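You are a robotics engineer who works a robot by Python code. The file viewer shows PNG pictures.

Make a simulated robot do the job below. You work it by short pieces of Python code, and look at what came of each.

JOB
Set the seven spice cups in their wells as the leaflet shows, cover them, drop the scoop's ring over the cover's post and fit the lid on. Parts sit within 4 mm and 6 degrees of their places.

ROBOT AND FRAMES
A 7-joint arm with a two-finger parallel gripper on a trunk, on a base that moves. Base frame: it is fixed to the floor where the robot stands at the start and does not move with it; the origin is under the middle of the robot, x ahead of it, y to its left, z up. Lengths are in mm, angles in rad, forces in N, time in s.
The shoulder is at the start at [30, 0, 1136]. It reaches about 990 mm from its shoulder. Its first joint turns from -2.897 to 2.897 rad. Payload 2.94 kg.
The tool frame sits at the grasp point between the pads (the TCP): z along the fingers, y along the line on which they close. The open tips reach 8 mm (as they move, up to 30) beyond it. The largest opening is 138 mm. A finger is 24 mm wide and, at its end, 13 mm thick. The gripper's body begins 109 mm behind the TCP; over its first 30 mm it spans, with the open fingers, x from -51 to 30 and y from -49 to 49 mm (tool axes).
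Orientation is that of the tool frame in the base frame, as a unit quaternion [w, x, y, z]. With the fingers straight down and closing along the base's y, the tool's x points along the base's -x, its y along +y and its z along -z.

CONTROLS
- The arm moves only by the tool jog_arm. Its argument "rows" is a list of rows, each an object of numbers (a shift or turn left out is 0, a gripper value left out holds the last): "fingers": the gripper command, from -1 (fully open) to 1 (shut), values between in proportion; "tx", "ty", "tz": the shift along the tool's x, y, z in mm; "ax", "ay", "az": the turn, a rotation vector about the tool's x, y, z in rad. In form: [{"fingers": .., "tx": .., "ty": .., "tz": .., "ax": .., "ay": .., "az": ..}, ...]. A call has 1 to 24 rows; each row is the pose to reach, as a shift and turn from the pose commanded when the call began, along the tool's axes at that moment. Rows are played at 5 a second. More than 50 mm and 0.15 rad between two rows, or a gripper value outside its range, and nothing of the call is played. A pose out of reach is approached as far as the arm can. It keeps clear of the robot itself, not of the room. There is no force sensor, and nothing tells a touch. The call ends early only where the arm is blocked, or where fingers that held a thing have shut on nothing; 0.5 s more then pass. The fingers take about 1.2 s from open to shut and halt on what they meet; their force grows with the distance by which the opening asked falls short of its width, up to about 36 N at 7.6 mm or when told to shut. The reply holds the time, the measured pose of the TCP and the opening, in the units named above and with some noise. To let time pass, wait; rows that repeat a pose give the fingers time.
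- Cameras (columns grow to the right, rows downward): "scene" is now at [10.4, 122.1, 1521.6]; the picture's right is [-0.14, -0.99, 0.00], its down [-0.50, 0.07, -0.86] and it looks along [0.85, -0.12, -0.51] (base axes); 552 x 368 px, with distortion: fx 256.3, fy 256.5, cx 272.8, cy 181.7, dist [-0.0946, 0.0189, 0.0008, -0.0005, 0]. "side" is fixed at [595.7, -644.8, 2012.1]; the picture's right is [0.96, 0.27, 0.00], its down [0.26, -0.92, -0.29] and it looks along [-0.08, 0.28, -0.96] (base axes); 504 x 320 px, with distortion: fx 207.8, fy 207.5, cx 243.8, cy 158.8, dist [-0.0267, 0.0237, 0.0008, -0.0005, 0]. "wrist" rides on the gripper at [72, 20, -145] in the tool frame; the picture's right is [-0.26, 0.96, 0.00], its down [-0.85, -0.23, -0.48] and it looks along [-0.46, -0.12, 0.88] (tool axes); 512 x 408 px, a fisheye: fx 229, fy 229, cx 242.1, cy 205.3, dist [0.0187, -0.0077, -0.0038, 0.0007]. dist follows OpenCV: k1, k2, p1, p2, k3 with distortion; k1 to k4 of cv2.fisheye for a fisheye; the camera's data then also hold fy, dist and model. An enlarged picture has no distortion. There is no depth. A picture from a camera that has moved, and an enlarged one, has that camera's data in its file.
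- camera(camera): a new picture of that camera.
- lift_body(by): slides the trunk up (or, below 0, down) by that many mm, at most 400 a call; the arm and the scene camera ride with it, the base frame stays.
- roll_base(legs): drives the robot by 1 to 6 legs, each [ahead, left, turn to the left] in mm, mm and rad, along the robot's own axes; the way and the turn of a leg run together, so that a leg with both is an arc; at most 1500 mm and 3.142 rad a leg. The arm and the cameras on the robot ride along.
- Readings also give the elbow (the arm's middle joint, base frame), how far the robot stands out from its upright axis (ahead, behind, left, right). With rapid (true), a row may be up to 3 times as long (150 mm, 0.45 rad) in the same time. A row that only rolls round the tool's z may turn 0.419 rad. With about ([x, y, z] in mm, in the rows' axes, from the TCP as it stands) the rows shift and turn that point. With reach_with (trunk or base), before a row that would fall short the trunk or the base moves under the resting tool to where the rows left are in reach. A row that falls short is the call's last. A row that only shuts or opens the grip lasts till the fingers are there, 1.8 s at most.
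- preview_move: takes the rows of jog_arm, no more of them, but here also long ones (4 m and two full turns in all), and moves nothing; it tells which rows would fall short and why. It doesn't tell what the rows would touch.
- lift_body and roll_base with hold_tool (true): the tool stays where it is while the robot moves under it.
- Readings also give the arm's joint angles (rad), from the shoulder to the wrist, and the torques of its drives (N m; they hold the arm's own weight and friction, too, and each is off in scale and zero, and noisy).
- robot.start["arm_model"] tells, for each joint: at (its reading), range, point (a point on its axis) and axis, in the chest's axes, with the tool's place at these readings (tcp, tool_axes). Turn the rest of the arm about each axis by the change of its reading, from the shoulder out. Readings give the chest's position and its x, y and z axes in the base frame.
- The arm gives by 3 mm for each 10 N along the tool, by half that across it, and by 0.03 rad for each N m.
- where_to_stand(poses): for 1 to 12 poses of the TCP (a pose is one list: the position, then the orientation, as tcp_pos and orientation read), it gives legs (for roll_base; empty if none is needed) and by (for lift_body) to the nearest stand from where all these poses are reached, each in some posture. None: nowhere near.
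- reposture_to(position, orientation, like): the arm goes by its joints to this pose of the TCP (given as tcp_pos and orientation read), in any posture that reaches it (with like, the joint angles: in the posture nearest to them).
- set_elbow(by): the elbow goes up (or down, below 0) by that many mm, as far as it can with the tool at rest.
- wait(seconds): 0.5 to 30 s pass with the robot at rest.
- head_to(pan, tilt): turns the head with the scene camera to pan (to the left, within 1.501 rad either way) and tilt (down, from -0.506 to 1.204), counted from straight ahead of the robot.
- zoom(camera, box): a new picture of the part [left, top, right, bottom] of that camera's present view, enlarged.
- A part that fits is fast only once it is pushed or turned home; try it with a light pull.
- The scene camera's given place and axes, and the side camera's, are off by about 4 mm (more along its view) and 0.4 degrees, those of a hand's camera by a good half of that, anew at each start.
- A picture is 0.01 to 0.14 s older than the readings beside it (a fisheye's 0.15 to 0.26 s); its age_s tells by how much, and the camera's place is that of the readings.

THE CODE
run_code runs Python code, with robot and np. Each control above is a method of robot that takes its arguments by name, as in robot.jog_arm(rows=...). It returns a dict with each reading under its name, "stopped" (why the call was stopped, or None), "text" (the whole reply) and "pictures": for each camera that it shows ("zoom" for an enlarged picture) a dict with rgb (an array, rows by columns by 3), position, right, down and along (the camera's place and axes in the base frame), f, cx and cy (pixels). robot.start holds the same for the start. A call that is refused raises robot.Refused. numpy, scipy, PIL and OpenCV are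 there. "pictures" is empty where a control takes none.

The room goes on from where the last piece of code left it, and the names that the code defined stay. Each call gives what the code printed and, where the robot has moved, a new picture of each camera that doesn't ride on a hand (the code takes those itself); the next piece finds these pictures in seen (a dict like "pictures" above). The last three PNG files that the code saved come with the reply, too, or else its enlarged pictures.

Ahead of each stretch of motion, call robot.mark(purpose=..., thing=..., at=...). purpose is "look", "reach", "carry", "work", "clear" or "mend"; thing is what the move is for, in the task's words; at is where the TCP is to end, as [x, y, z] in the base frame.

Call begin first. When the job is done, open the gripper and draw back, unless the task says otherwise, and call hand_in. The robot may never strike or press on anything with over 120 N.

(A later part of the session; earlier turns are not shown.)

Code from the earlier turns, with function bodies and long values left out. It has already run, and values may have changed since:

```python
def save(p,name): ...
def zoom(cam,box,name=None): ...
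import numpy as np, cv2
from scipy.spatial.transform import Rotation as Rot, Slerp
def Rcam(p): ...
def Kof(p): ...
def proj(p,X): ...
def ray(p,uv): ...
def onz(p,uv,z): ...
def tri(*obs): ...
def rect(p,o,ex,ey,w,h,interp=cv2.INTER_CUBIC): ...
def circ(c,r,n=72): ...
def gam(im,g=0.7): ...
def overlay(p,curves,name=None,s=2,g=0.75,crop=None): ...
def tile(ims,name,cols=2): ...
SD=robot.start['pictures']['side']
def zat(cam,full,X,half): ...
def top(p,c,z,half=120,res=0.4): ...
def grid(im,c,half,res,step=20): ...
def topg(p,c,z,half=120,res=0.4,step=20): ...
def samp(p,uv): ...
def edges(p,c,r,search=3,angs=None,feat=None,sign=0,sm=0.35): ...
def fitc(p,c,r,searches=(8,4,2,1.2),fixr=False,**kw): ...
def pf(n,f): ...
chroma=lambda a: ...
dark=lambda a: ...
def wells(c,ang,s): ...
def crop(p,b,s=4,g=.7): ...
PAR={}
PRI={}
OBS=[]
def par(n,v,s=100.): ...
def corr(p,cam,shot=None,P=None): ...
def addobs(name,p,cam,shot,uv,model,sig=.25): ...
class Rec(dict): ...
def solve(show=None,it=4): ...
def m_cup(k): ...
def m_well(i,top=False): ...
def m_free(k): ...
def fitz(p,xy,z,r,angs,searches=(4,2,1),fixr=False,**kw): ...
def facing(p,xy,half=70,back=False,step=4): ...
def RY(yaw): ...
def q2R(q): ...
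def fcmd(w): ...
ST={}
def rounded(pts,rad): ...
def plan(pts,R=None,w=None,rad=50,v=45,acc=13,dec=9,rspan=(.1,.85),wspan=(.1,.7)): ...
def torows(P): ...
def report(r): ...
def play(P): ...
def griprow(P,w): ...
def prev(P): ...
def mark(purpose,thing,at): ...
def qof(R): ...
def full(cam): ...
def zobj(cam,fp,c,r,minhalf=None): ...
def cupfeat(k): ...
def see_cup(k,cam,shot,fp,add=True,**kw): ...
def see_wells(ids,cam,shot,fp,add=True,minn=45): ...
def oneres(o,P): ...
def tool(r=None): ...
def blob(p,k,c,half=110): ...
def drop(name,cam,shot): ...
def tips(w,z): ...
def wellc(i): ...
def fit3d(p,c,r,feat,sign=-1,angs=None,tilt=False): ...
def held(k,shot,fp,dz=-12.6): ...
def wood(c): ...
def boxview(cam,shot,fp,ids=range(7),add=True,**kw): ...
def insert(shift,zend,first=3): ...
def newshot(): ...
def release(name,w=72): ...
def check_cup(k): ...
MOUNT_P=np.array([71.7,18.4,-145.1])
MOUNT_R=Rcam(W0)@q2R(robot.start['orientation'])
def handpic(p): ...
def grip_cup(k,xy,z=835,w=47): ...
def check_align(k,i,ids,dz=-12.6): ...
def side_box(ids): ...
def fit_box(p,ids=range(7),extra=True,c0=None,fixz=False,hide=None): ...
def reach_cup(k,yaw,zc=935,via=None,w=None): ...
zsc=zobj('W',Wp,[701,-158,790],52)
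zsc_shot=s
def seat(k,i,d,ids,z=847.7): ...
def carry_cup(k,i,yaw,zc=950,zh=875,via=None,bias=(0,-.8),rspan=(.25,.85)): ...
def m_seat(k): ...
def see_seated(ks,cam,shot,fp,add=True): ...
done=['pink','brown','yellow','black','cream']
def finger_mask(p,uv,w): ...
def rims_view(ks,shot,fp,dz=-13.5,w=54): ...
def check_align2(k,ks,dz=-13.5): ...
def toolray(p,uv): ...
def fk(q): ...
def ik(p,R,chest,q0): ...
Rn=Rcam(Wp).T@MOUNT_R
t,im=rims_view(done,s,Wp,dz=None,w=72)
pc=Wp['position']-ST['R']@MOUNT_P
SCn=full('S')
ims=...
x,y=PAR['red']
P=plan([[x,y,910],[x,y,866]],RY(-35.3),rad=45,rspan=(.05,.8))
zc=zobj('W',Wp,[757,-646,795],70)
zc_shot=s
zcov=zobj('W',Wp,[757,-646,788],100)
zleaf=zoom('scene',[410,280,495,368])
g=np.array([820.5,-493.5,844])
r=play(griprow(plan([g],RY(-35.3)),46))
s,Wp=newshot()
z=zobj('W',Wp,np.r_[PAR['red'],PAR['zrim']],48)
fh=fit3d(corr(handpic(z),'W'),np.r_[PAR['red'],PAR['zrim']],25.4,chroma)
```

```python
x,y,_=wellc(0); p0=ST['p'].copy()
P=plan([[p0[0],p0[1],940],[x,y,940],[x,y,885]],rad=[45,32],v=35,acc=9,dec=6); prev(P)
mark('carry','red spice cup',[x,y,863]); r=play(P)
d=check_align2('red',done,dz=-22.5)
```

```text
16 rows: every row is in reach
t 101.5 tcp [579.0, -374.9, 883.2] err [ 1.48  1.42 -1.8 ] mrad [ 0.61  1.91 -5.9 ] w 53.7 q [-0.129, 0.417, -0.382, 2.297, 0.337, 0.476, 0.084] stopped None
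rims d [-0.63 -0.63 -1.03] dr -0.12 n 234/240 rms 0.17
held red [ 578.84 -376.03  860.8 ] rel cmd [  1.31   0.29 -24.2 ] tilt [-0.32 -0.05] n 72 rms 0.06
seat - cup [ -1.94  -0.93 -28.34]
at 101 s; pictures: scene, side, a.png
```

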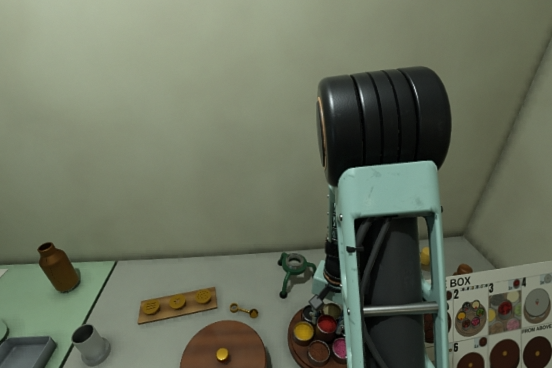

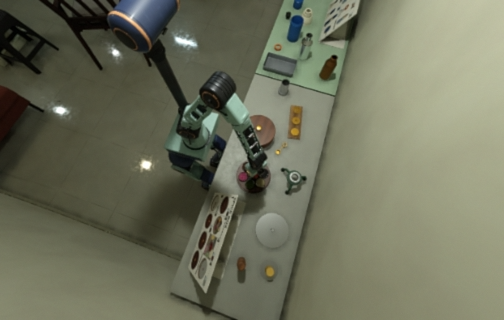

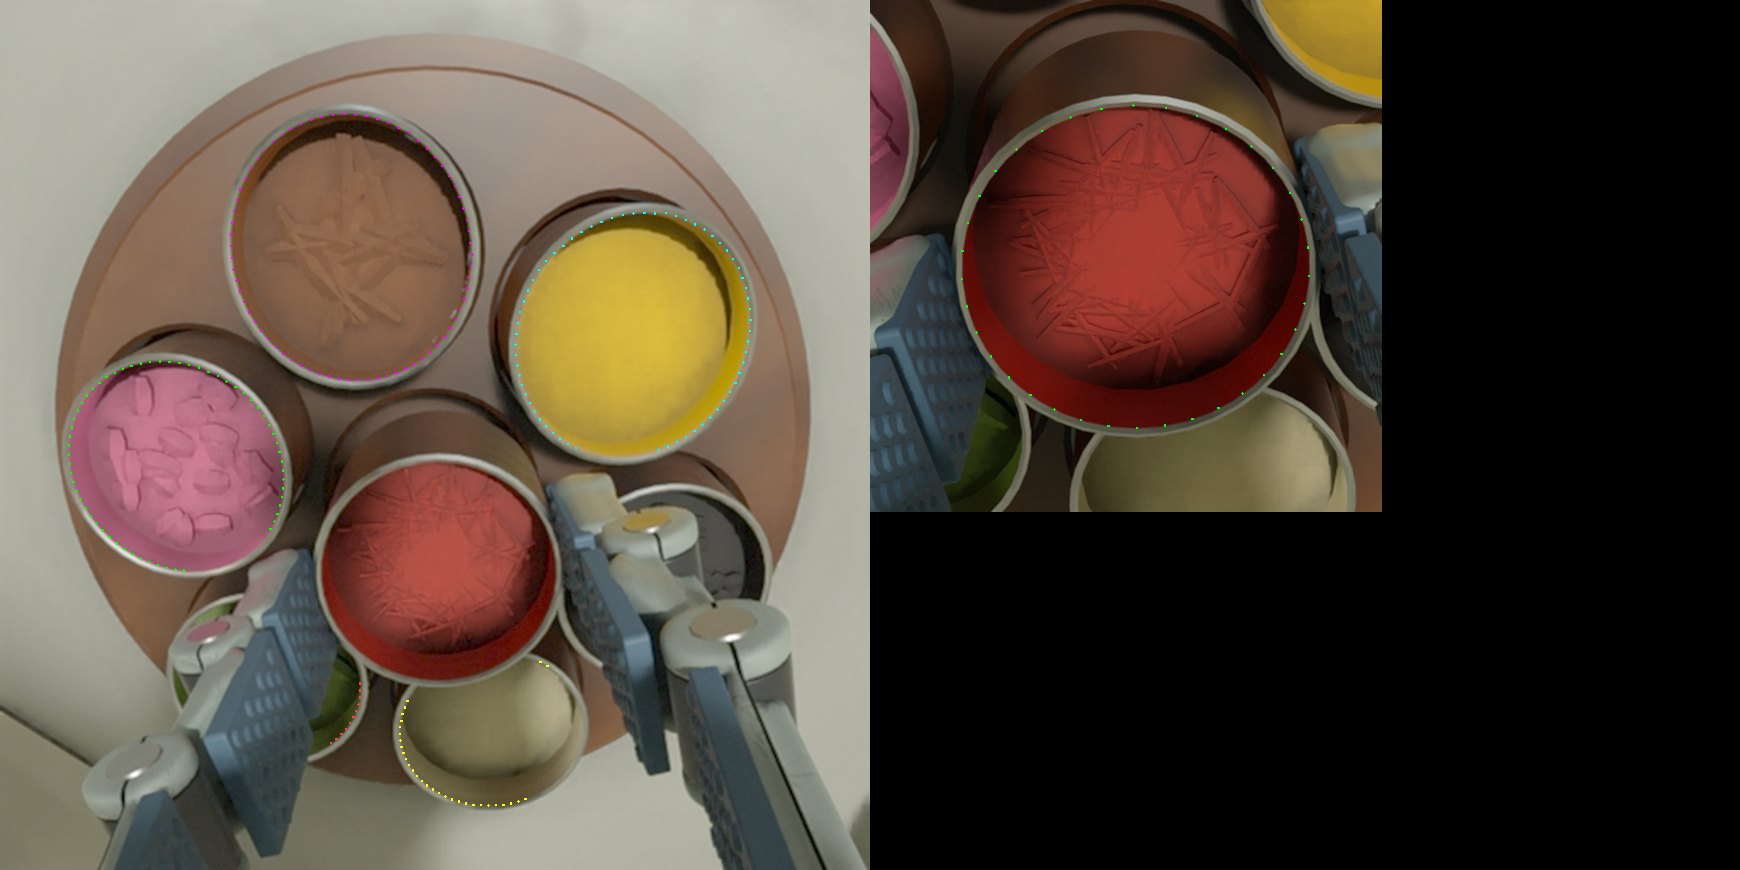

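```python
play(insert([-1.8,-.9],863.3,first=2)); d=check_align2('red',done,dz=-22.5)
zs2=zobj('S',SCn,[577,-376,840],30); crop(zs2,[130,60,430,300],3,.6).save('b.png')
```

```text
t 102.9 tcp [576.7, -376.0, 864.3] err [0.98 1.22 1.  ] mrad [-2.51 -1.3  -5.9 ] w 53.7 q [-0.087, 0.468, -0.342, 2.302, 0.377, 0.422, 0.044] stopped None
rims d [-0.98  0.98  0.63] dr -0.15 n 253/258 rms 0.16
held red [ 576.2 -375.5  842.2] rel cmd [  0.47   1.72 -21.1 ] tilt [-0.31  0.13] n 72 rms 0.06
seat - cup [ 0.35  0.16 -8.08]
at 103 s; pictures: scene, side, a.png, b.png
```

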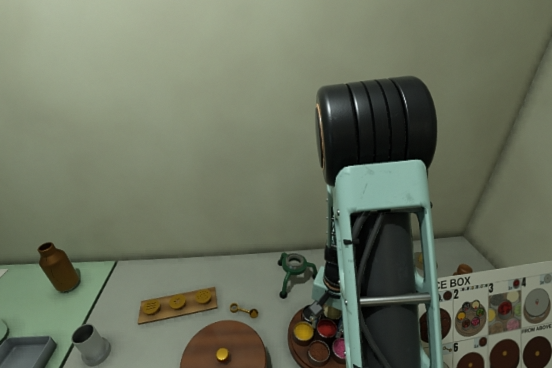

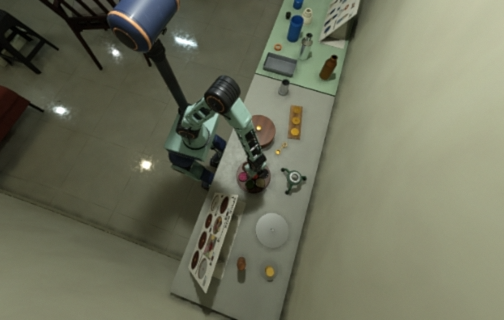

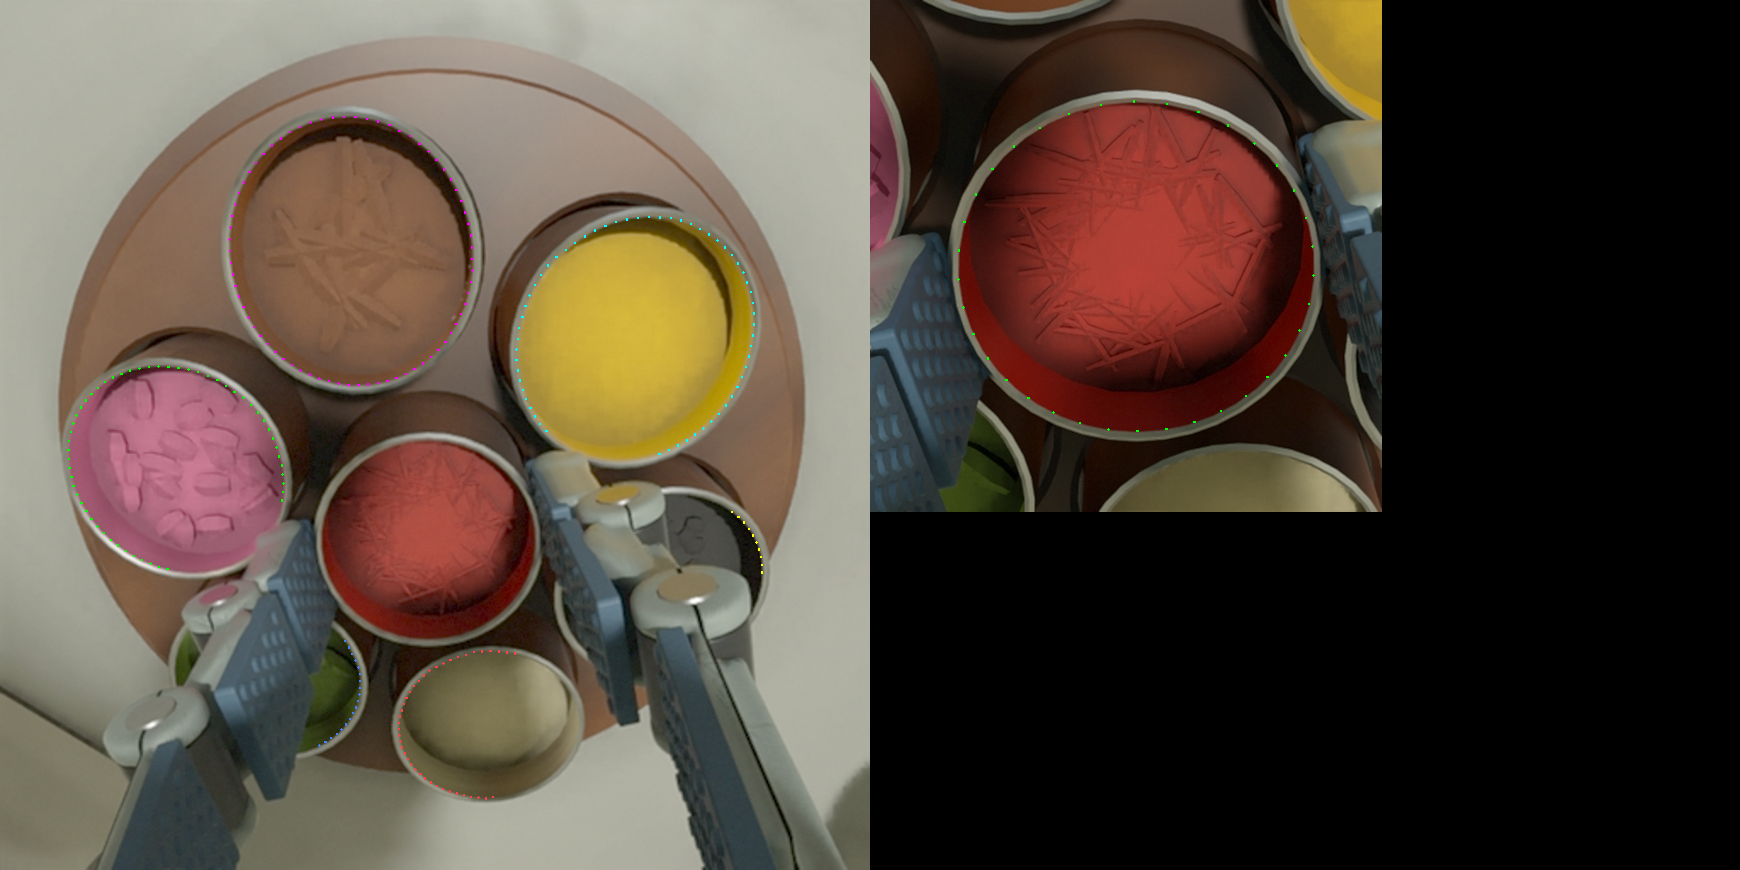

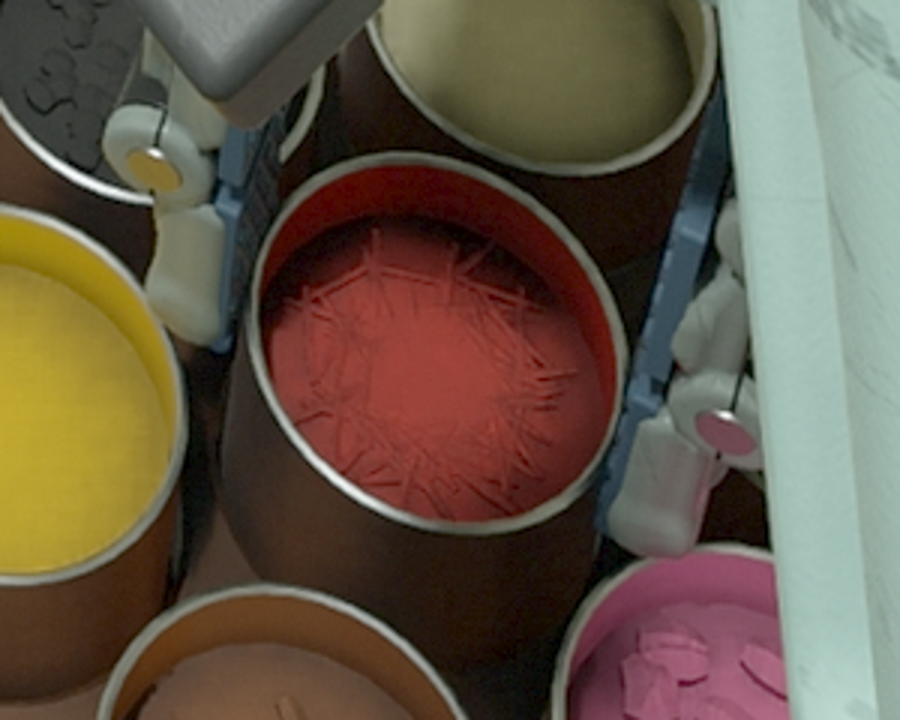

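```python
release('red spice cup',59)
d=check_align2('red',done,dz=-30)
zs2=zobj('S',SCn,[577,-376,840],30); crop(zs2,[130,60,430,300],3,.6).save('b.png')
# cover geometry
p=corr(zc,'W',zc_shot); pc=corr(zcov,'W',zc_shot); cv=PAR['cover']
zD=zobj('D',SD,cv[:3],100); fD=fitc(corr(zD,'D'),[cv[0],cv[1],785],93,searches=(2,1)); pf('cover D',fD); xy=fD['c'][:2]
L=[];L2=[]
for n,z_,r_,a,fx in [('post foot',786,9.5,facing(p,xy,70),False),('post shoulder',808,9.5,facing(p,xy,110),False),('post top',809.5,8,facing(p,xy,110),False)]:
    f=fitz(p,xy,z_,r_,a,searches=(1.2,.7,.5),fixr=fx,sm=.2); pf(n,f); L.append(circ(f['c'],f['r'],24))
for n,z_,r_,a,fx in [('edge top',786,92,facing(pc,xy,50,True),False),('edge near',785,93,facing(pc,xy,50)+40,False),('edge foot',779,93,facing(pc,xy,50)+40,True)]:
    f=fitz(pc,xy,z_,r_,a,searches=(2,1,.7),fixr=fx); pf(n,f); L2.append(circ(f['c'],f['r']))
tile([overlay(p,L,s=4,crop=[170,180,370,380]),overlay(pc,L2,s=1.7)],'c.png')
```

```text
t 103.7 tcp [577.1, -375.7, 863.9] err [1.38 1.52 0.6 ] mrad [-4.42 -0.69 -5.9 ] w 59.0 q [-0.091, 0.468, -0.344, 2.302, 0.375, 0.421, 0.047] stopped None
rims d [-0.39 -0.32  0.8 ] dr -0.14 n 237/242 rms 0.18
held red [ 576.98 -376.87  833.91] rel cmd [  1.26   0.36 -29.39] tilt [-0.14  0.16] n 72 rms 0.05
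seat - cup [0.15 0.22 0.37]
cover D [ 758.11 -646.14  785.  ] r 93.23 n 72 rms 0.21
post foot [ 758.11 -646.14  783.09] r 7.37 n 27 rms 0.22
post shoulder [ 758.11 -646.14  808.87] r 9.64 n 40 rms 0.21
post top [ 758.11 -646.14  808.74] r 7.96 n 35 rms 0.21
edge top [ 758.11 -646.14  784.02] r 94.72 n 13 rms 0.35
edge near [ 758.11 -646.14  788.58] r 94.29 n 22 rms 0.26
edge foot [ 758.11 -646.14  776.87] r 93.00 n 17 rms 0.33
at 104 s; pictures: scene, side, a.png, b.png, c.png
```

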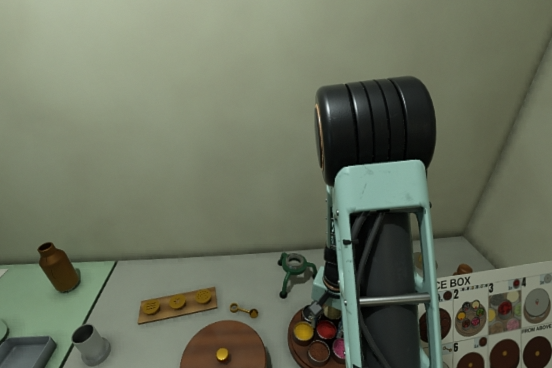

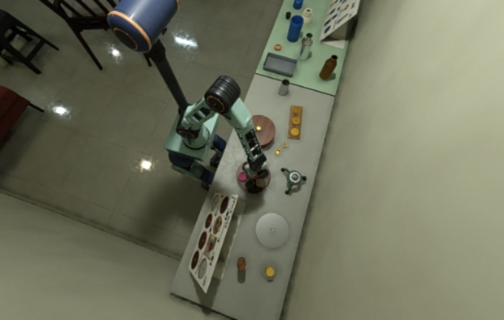

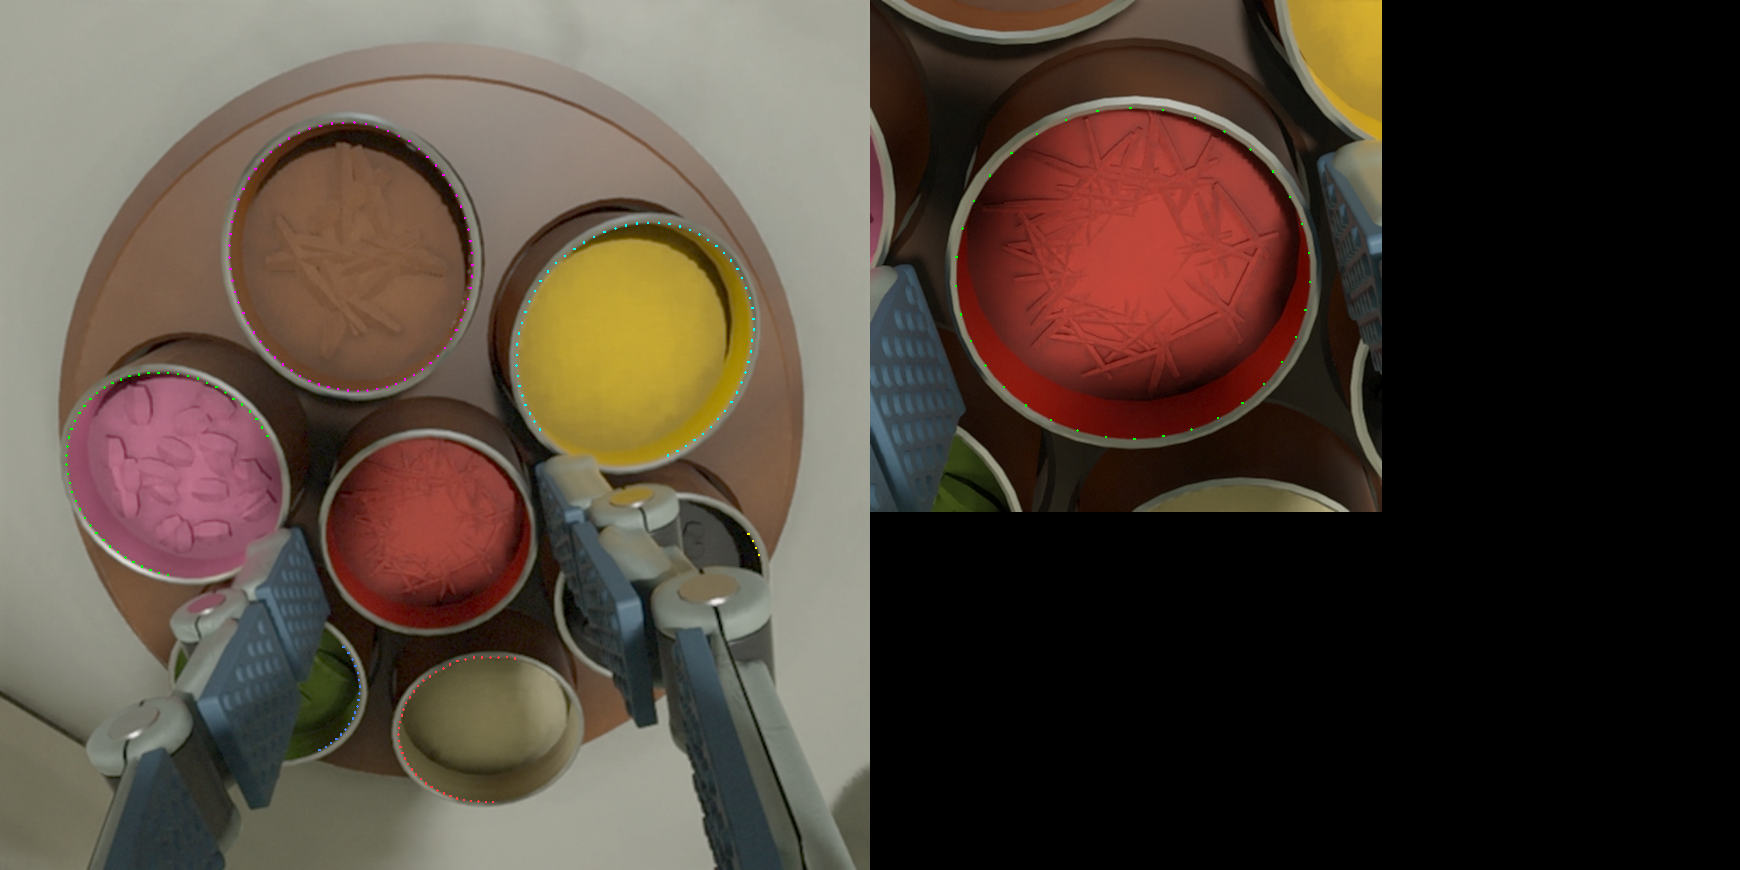

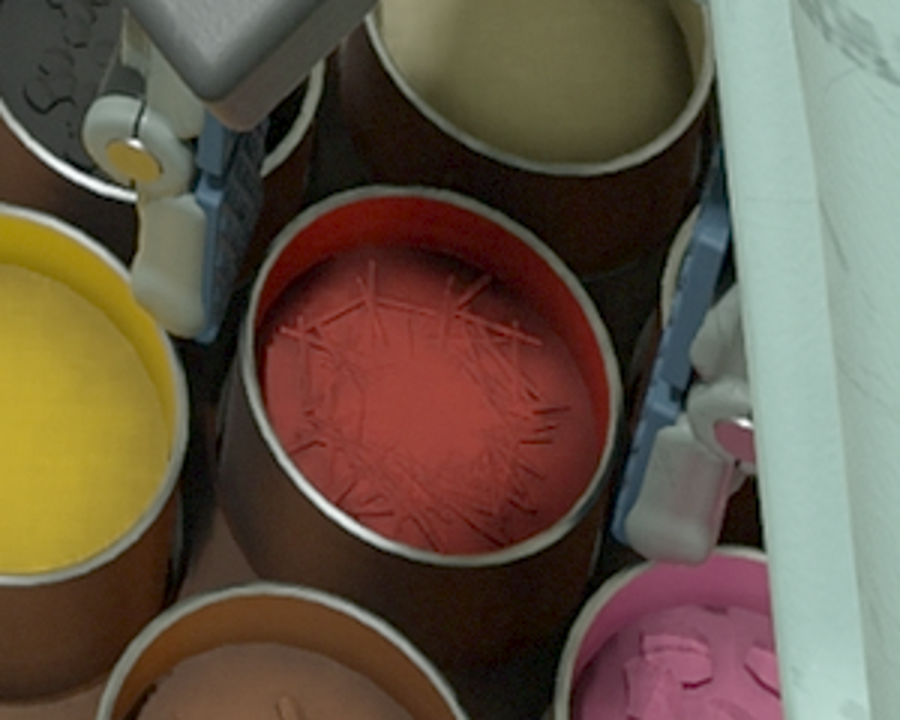

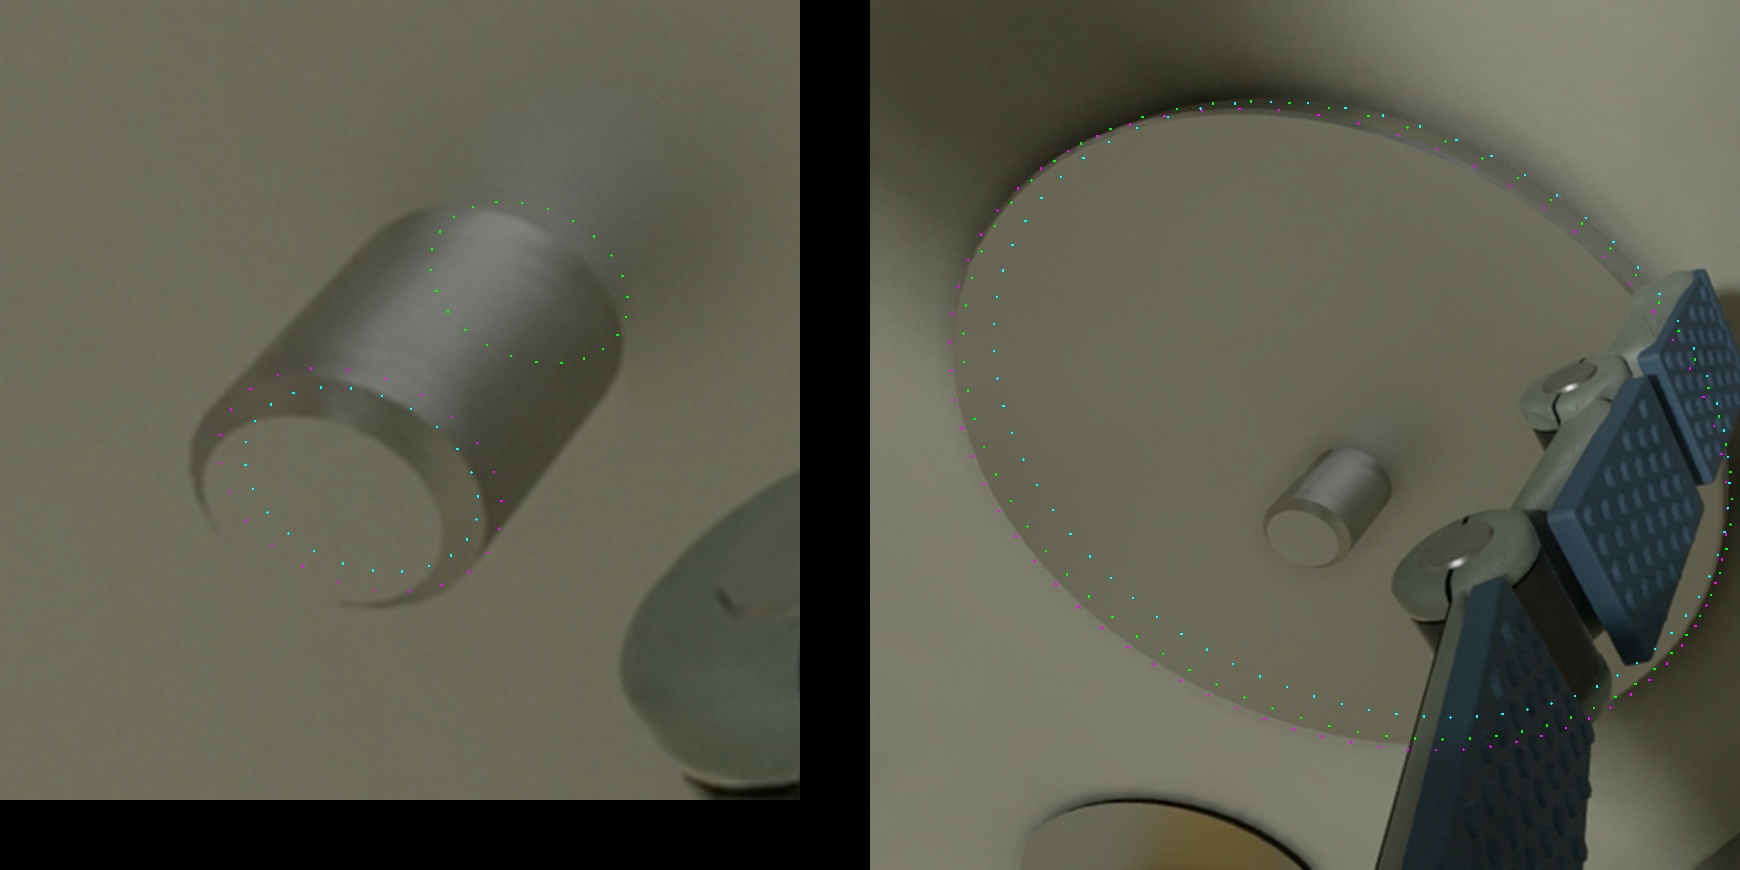

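```python
xy=np.array([757.6,-646.14]); L=[];L2=[]
f=fitc(p,np.r_[xy,812.5],8,searches=(1.2,.7,.5),angs=facing(p,xy,130),sm=.2); pf('post top',f); L.append(circ(f['c'],f['r'],24))
X,e=tri((p,proj(p,f['c'])[0]),(corr(zD,'D'),proj(corr(zD,'D'),np.r_[xy,812.5])[0])); print(X,e); xy2=onz(p,proj(p,f['c']),X[2])[0,:2]
for n,z_,r_,a,fx in [('post foot',788.5,9.8,facing(p,xy2,75),False),('post shoulder',X[2]-1.6,9.8,facing(p,xy2,140),False)]:
    f=fitz(p,xy2,z_,r_,a,searches=(.9,.6,.4),fixr=fx,sm=.2); pf(n,f); L.append(circ(f['c'],f['r'],24))
for n,z_,r_,a,fx in [('edge far',788.5,92.5,facing(pc,xy2,60,True)-40,False),('edge near',788,93,facing(pc,xy2,45)+45,False),('edge foot',779,93.2,facing(pc,xy2,30)+30,True)]:
    f=fitz(pc,xy2,z_,r_,a,searches=(1.5,1,.7),fixr=fx); pf(n,f); L2.append(circ(f['c'],f['r']))
ps=corr(zsc,'W',zsc_shot); L3=[]
for n,c,r_,a in [('ring in',PAR['ring'][:3],11,None),('ring out',PAR['ring'][:3],14,facing(ps,PAR['ring'],85,True)),('bowl in',PAR['bowl'][:3],12.7,None)]:
    f=fitc(ps,c,r_,searches=(1.5,.8,.5),angs=a,sm=.2); pf(n,f); L3.append(circ(f['c'],f['r'],24))
tile([overlay(p,L,s=4,crop=[170,180,370,380]),overlay(pc,L2,s=1.7),overlay(ps,L3,s=4,crop=[285,280,500,450])],'c.png')
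```

```text
post top [ 757.39 -646.5   812.5 ] r 8.02 n 63 rms 0.03
[ 757.48 -646.13  812.89] [0.06613540263615517, 0.06613540263621066]
post foot [ 757.42 -646.1   788.73] r 9.96 n 35 rms 0.08
post shoulder [ 757.42 -646.1   810.91] r 9.99 n 66 rms 0.09
edge far [ 757.42 -646.1   788.26] r 93.15 n 30 rms 0.12
edge near [ 757.42 -646.1   790.54] r 93.51 n 17 rms 0.26
edge foot [ 757.42 -646.1   777.34] r 93.20 n 13 rms 0.18
ring in [ 715.54 -128.44  790.61] r 10.73 n 69 rms 0.18
ring out [ 715.39 -128.39  790.61] r 13.57 n 39 rms 0.11
bowl in [ 685.38 -187.98  789.74] r 12.84 n 72 rms 0.07
at 104 s; pictures: c.png
```

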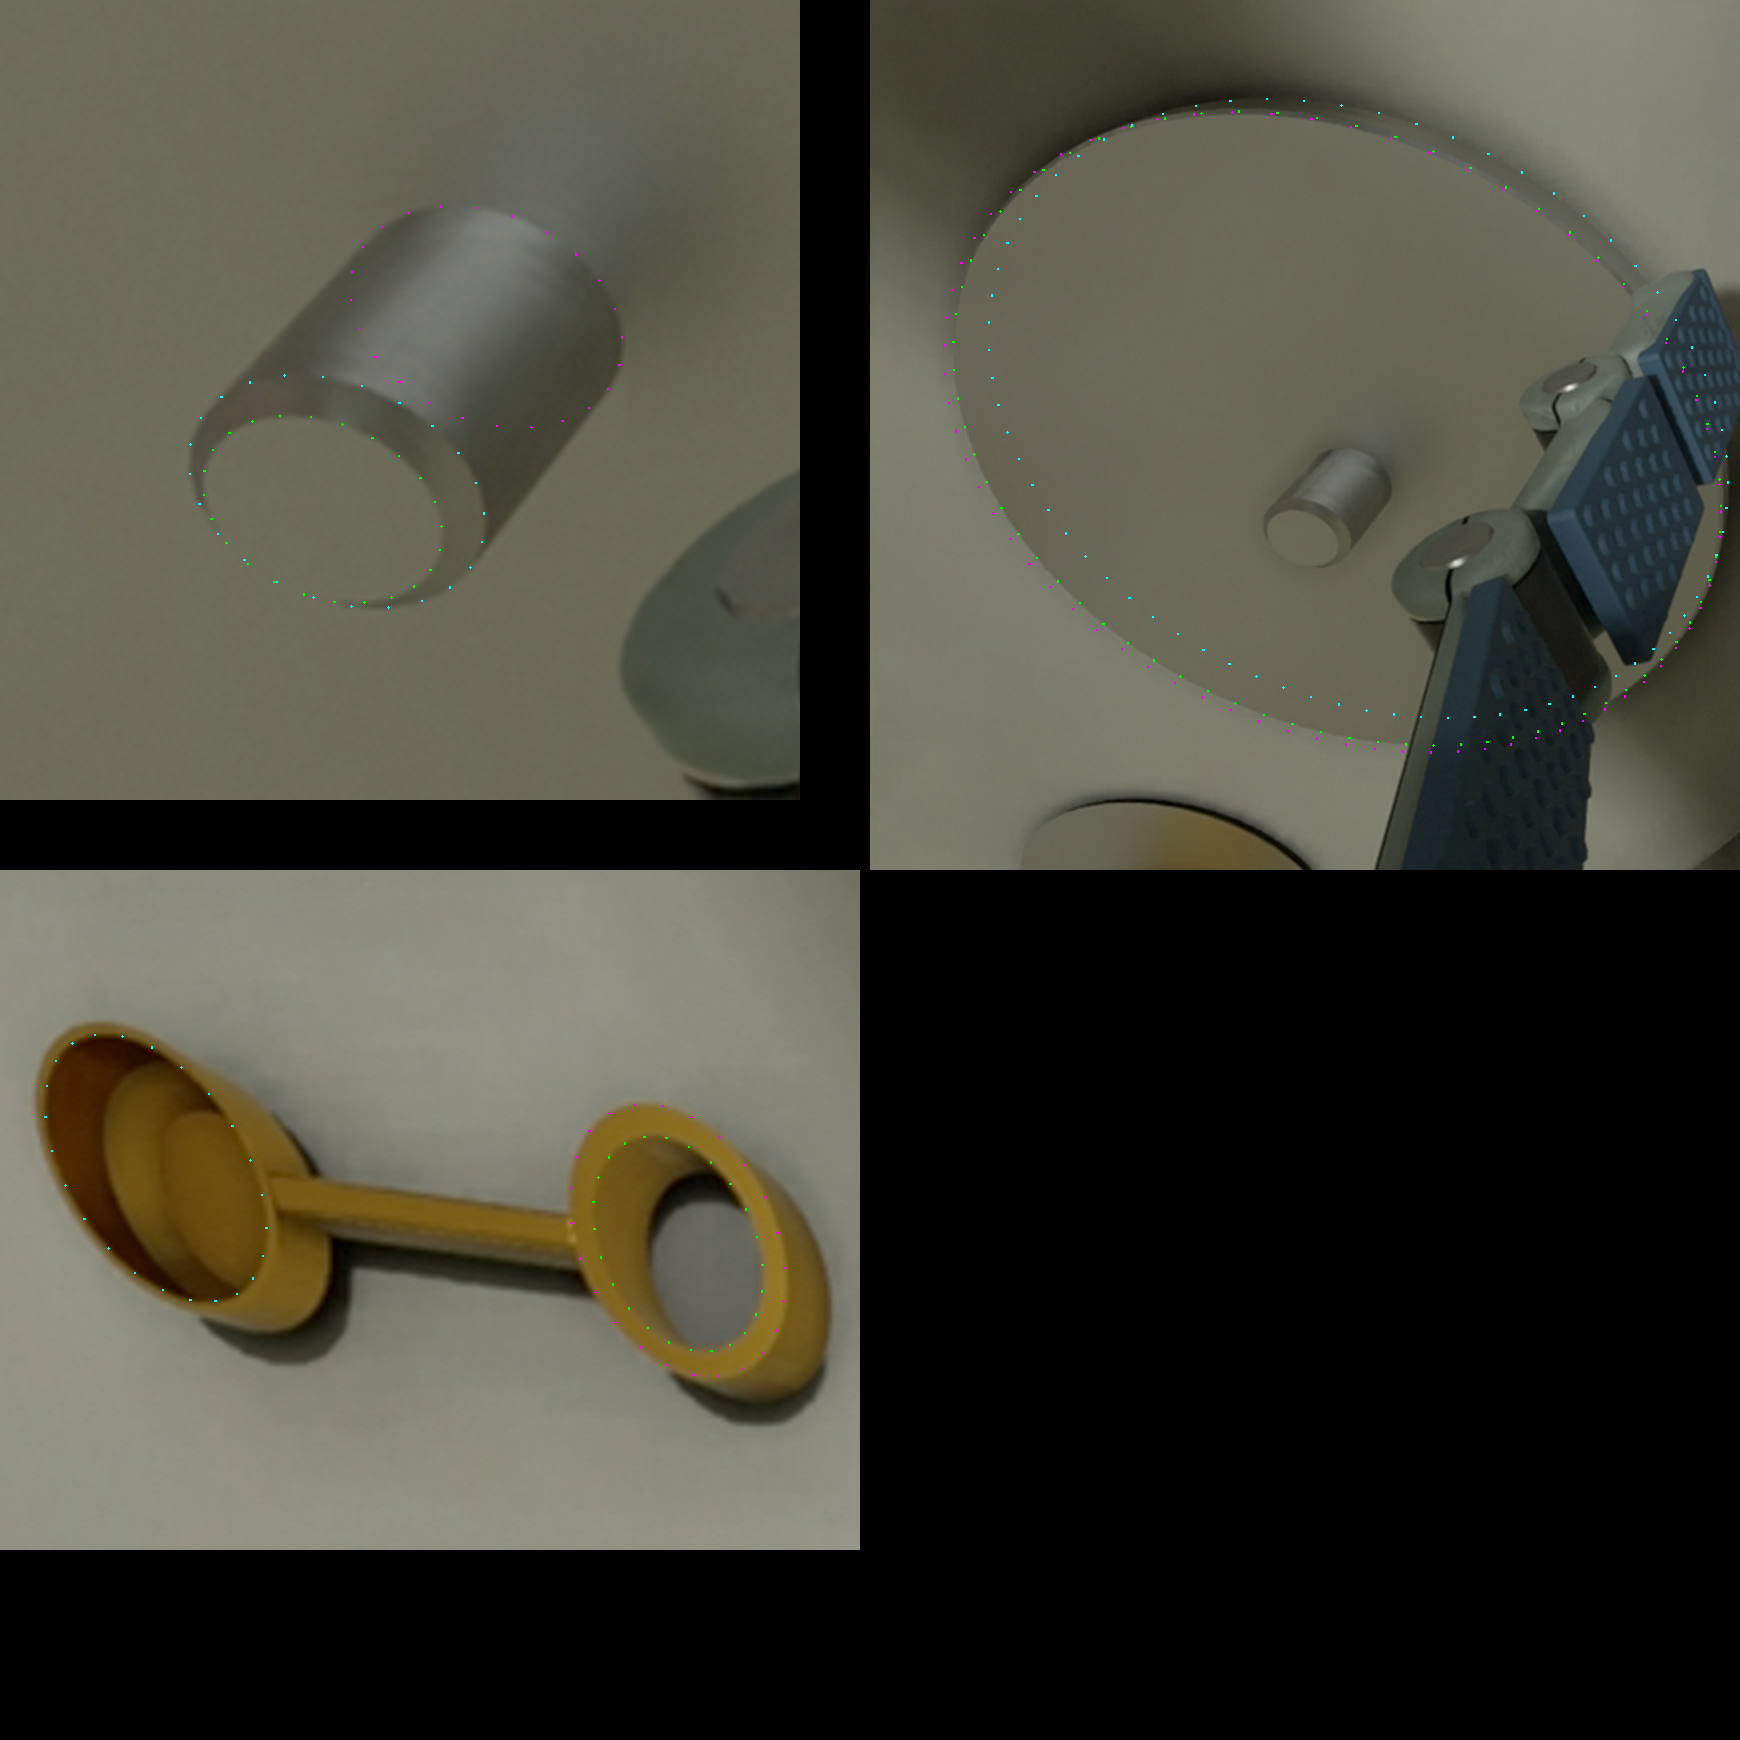

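```python
x,y=757.4,-646.1; p0=ST['p'].copy()
P=plan([[p0[0],p0[1],900],[x,y,900],[x,y,854]],RY(-65),w=44,rad=[36,45],rspan=(.2,.85),wspan=(.3,1)); prev(P)
mark('reach','cover',[x,y,823]); r=play(P)
def post_view(c,shot,Wp,hand=False):
    z=zobj('W',Wp,c,20); p=corr(handpic(z) if hand else z,'W',shot); c=np.array(c,float)
    f=fitc(p,c,8,searches=(2.5,1.2,.6),fixr=True,sm=.2); pf('post',f); return f,p
s,Wp=newshot(); save(Wp,'w.png'); f,p=post_view([x,y,812.9],s,Wp,True); print('rel hand',f['c']-ST['p'])
SCn=full('S'); done.append('red')
tile([overlay(p,[circ(f['c'],8,24)],s=1),see_seated(done,'D',s,SD).crop([250,70,762,582]),gam(zobj('D',SD,[x,y,790],100)['rgb'])],'a.png',3)
```

```text
13 rows: every row is in reach
t 106.8 tcp [756.9, -645.0, 853.6] err [-0.5  1.1 -0.4] mrad [ 1.69 -1.07 -3.29] w 43.7 q [0.326, 1.061, -0.475, 1.18, 0.492, 1.009, 0.279] stopped None
post [ 756.96 -647.35  812.9 ] r 8.00 n 72 rms 0.09
rel hand [ -0.44  -1.25 -41.1 ]
pink D off well [ 0.12 -0.74] [ 521.36 -403.02  833.48] r 24.80 n 59 rms 0.27
brown D off well [-1.42  0.85] [ 525.48 -339.71  833.48] r 24.68 n 36 rms 0.37
yellow D off well [ 1.36 -0.17] [ 584.55 -314.77  833.48] r 24.74 n 40 rms 0.34
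black D off well [-1.91 -0.88] [ 631.89 -351.26  833.48] r 24.31 n 36 rms 0.32
cream D off well [-0.57  1.5 ] [ 627.57 -410.6   833.48] r 24.76 n 38 rms 0.36
green D off well [-1.46 -0.22] [ 570.39 -438.26  833.48] r 24.65 n 53 rms 0.20
red D off well [ 0.13 -0.37] [ 577.65 -376.7   833.48] r 25.17 n 37 rms 0.34
at 107 s; pictures: scene, side, w.png, a.png
```

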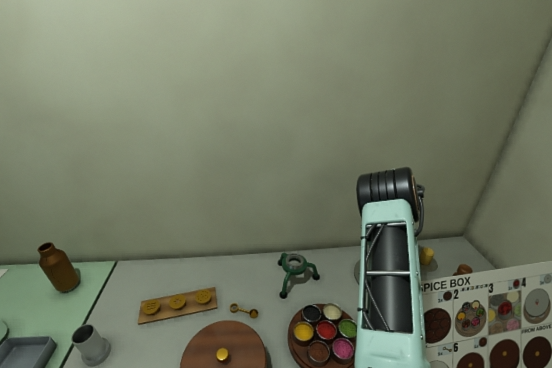

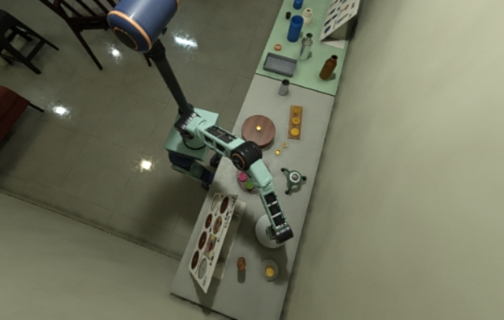

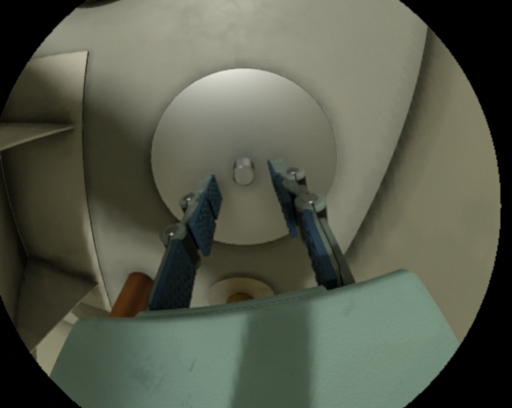

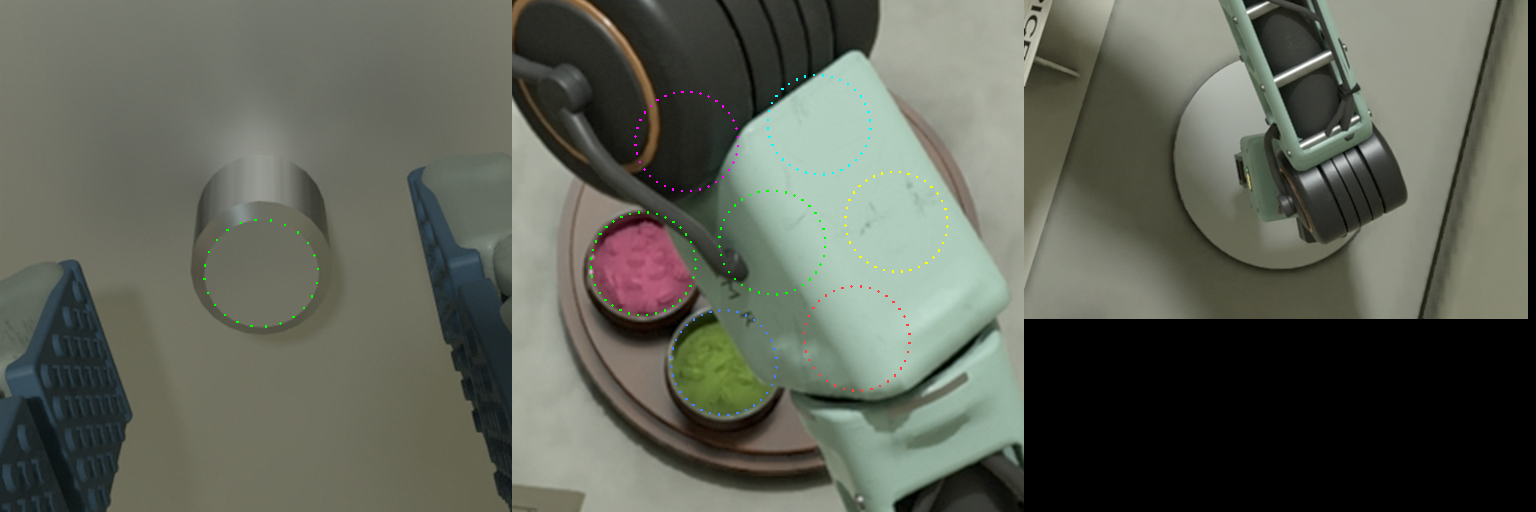

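```python
OBS[:]=[o for o in OBS if (o[2],o[3])!=('D',s)]
see_seated(done,'S',s,SCn).save('cups.png'); solve(show=['zseat','box']+['in_'+k for k in done])
g=np.array([757.0,-647.1,824]); mark('reach','cover',g); r=play(griprow(plan([g]),12))
assert 16<r['gripper_width']<22
x,y=PAR['box'][:2]+[-.8,-.8]; p0=ST['p'].copy()
P=plan([[p0[0],p0[1],915],[x,y,915],[x,y,890]],rad=[60,25],v=38,acc=10,dec=7); prev(P)
mark('carry','cover',[x,y,872]); r=play(P)
s,Wp=newshot(); SCn=full('S')
zW=zobj('W',Wp,[x,y,845],112); zS=zobj('S',SCn,[x,y,830],115); zD=zobj('D',SD,[x,y,830],110)
tile([crop(zW,[0,0,512,512],2,.6),crop(zS,[60,0,500,372],2,.6),crop(zD,[100,10,400,310],3,.6)],'a.png',2).resize((1600,1600)).save('a.png')
```

```text
pink S off well [ 0.02 -1.02] [ 521.26 -403.29  833.48] r 25.29 n 72 rms 0.14
brown S off well [-0.81  0.84] [ 526.09 -339.72  833.48] r 25.27 n 70 rms 0.13
yellow S off well [0.88 0.07] [ 584.07 -314.54  833.48] r 25.46 n 72 rms 0.17
black S off well [-1.18 -0.44] [ 632.63 -350.81  833.48] r 25.29 n 72 rms 0.11
cream S off well [-0.85  0.3 ] [ 627.29 -411.79  833.48] r 25.46 n 70 rms 0.21
green S off well [-1.2  -0.24] [ 570.66 -438.28  833.48] r 25.27 n 65 rms 0.19
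red S off well [-0.54 -0.35] [ 576.98 -376.67  833.48] r 25.29 n 72 rms 0.16
box [ 577.52 -376.34  806.85] +- [0.44 0.43 1.89]
zseat [833.49] +- [1.92]
in_pink [ 521.71 -402.8 ] +- [0.45 0.44]
in_brown [ 526.24 -339.48] +- [0.44 0.45]
in_yellow [ 584.34 -314.32] +- [0.47 0.47]
in_black [ 632.65 -350.69] +- [0.46 0.46]
in_cream [ 627.61 -411.37] +- [0.49 0.48]
in_green [ 570.78 -437.94] +- [0.47 0.46]
in_red [ 577.14 -376.44] +- [0.5 0.5]
worst [(0.42, 'cream', 'S', '0'), (0.38, 'yellow', 'D', '0'), (0.38, 'green', 'D', '0'), (0.37, 'brown', 'D', '0')]
t 109.0 tcp [757.0, -646.1, 822.3] err [ 0.   1.  -1.7] mrad [-1.07 -1.69 -3.29] w 19.8 q [0.337, 1.112, -0.457, 1.168, 0.503, 0.967, 0.274] stopped None
16 rows: every row is in reach
t 112.6 tcp [576.6, -375.2, 888.2] err [-0.12  1.94 -1.8 ] mrad [-1.07 -1.69 -3.29] w 19.8 q [-0.25, 0.428, -0.522, 2.302, 0.443, 0.503, 0.501] stopped None
at 113 s; pictures: scene, side, cups.png, a.png
```

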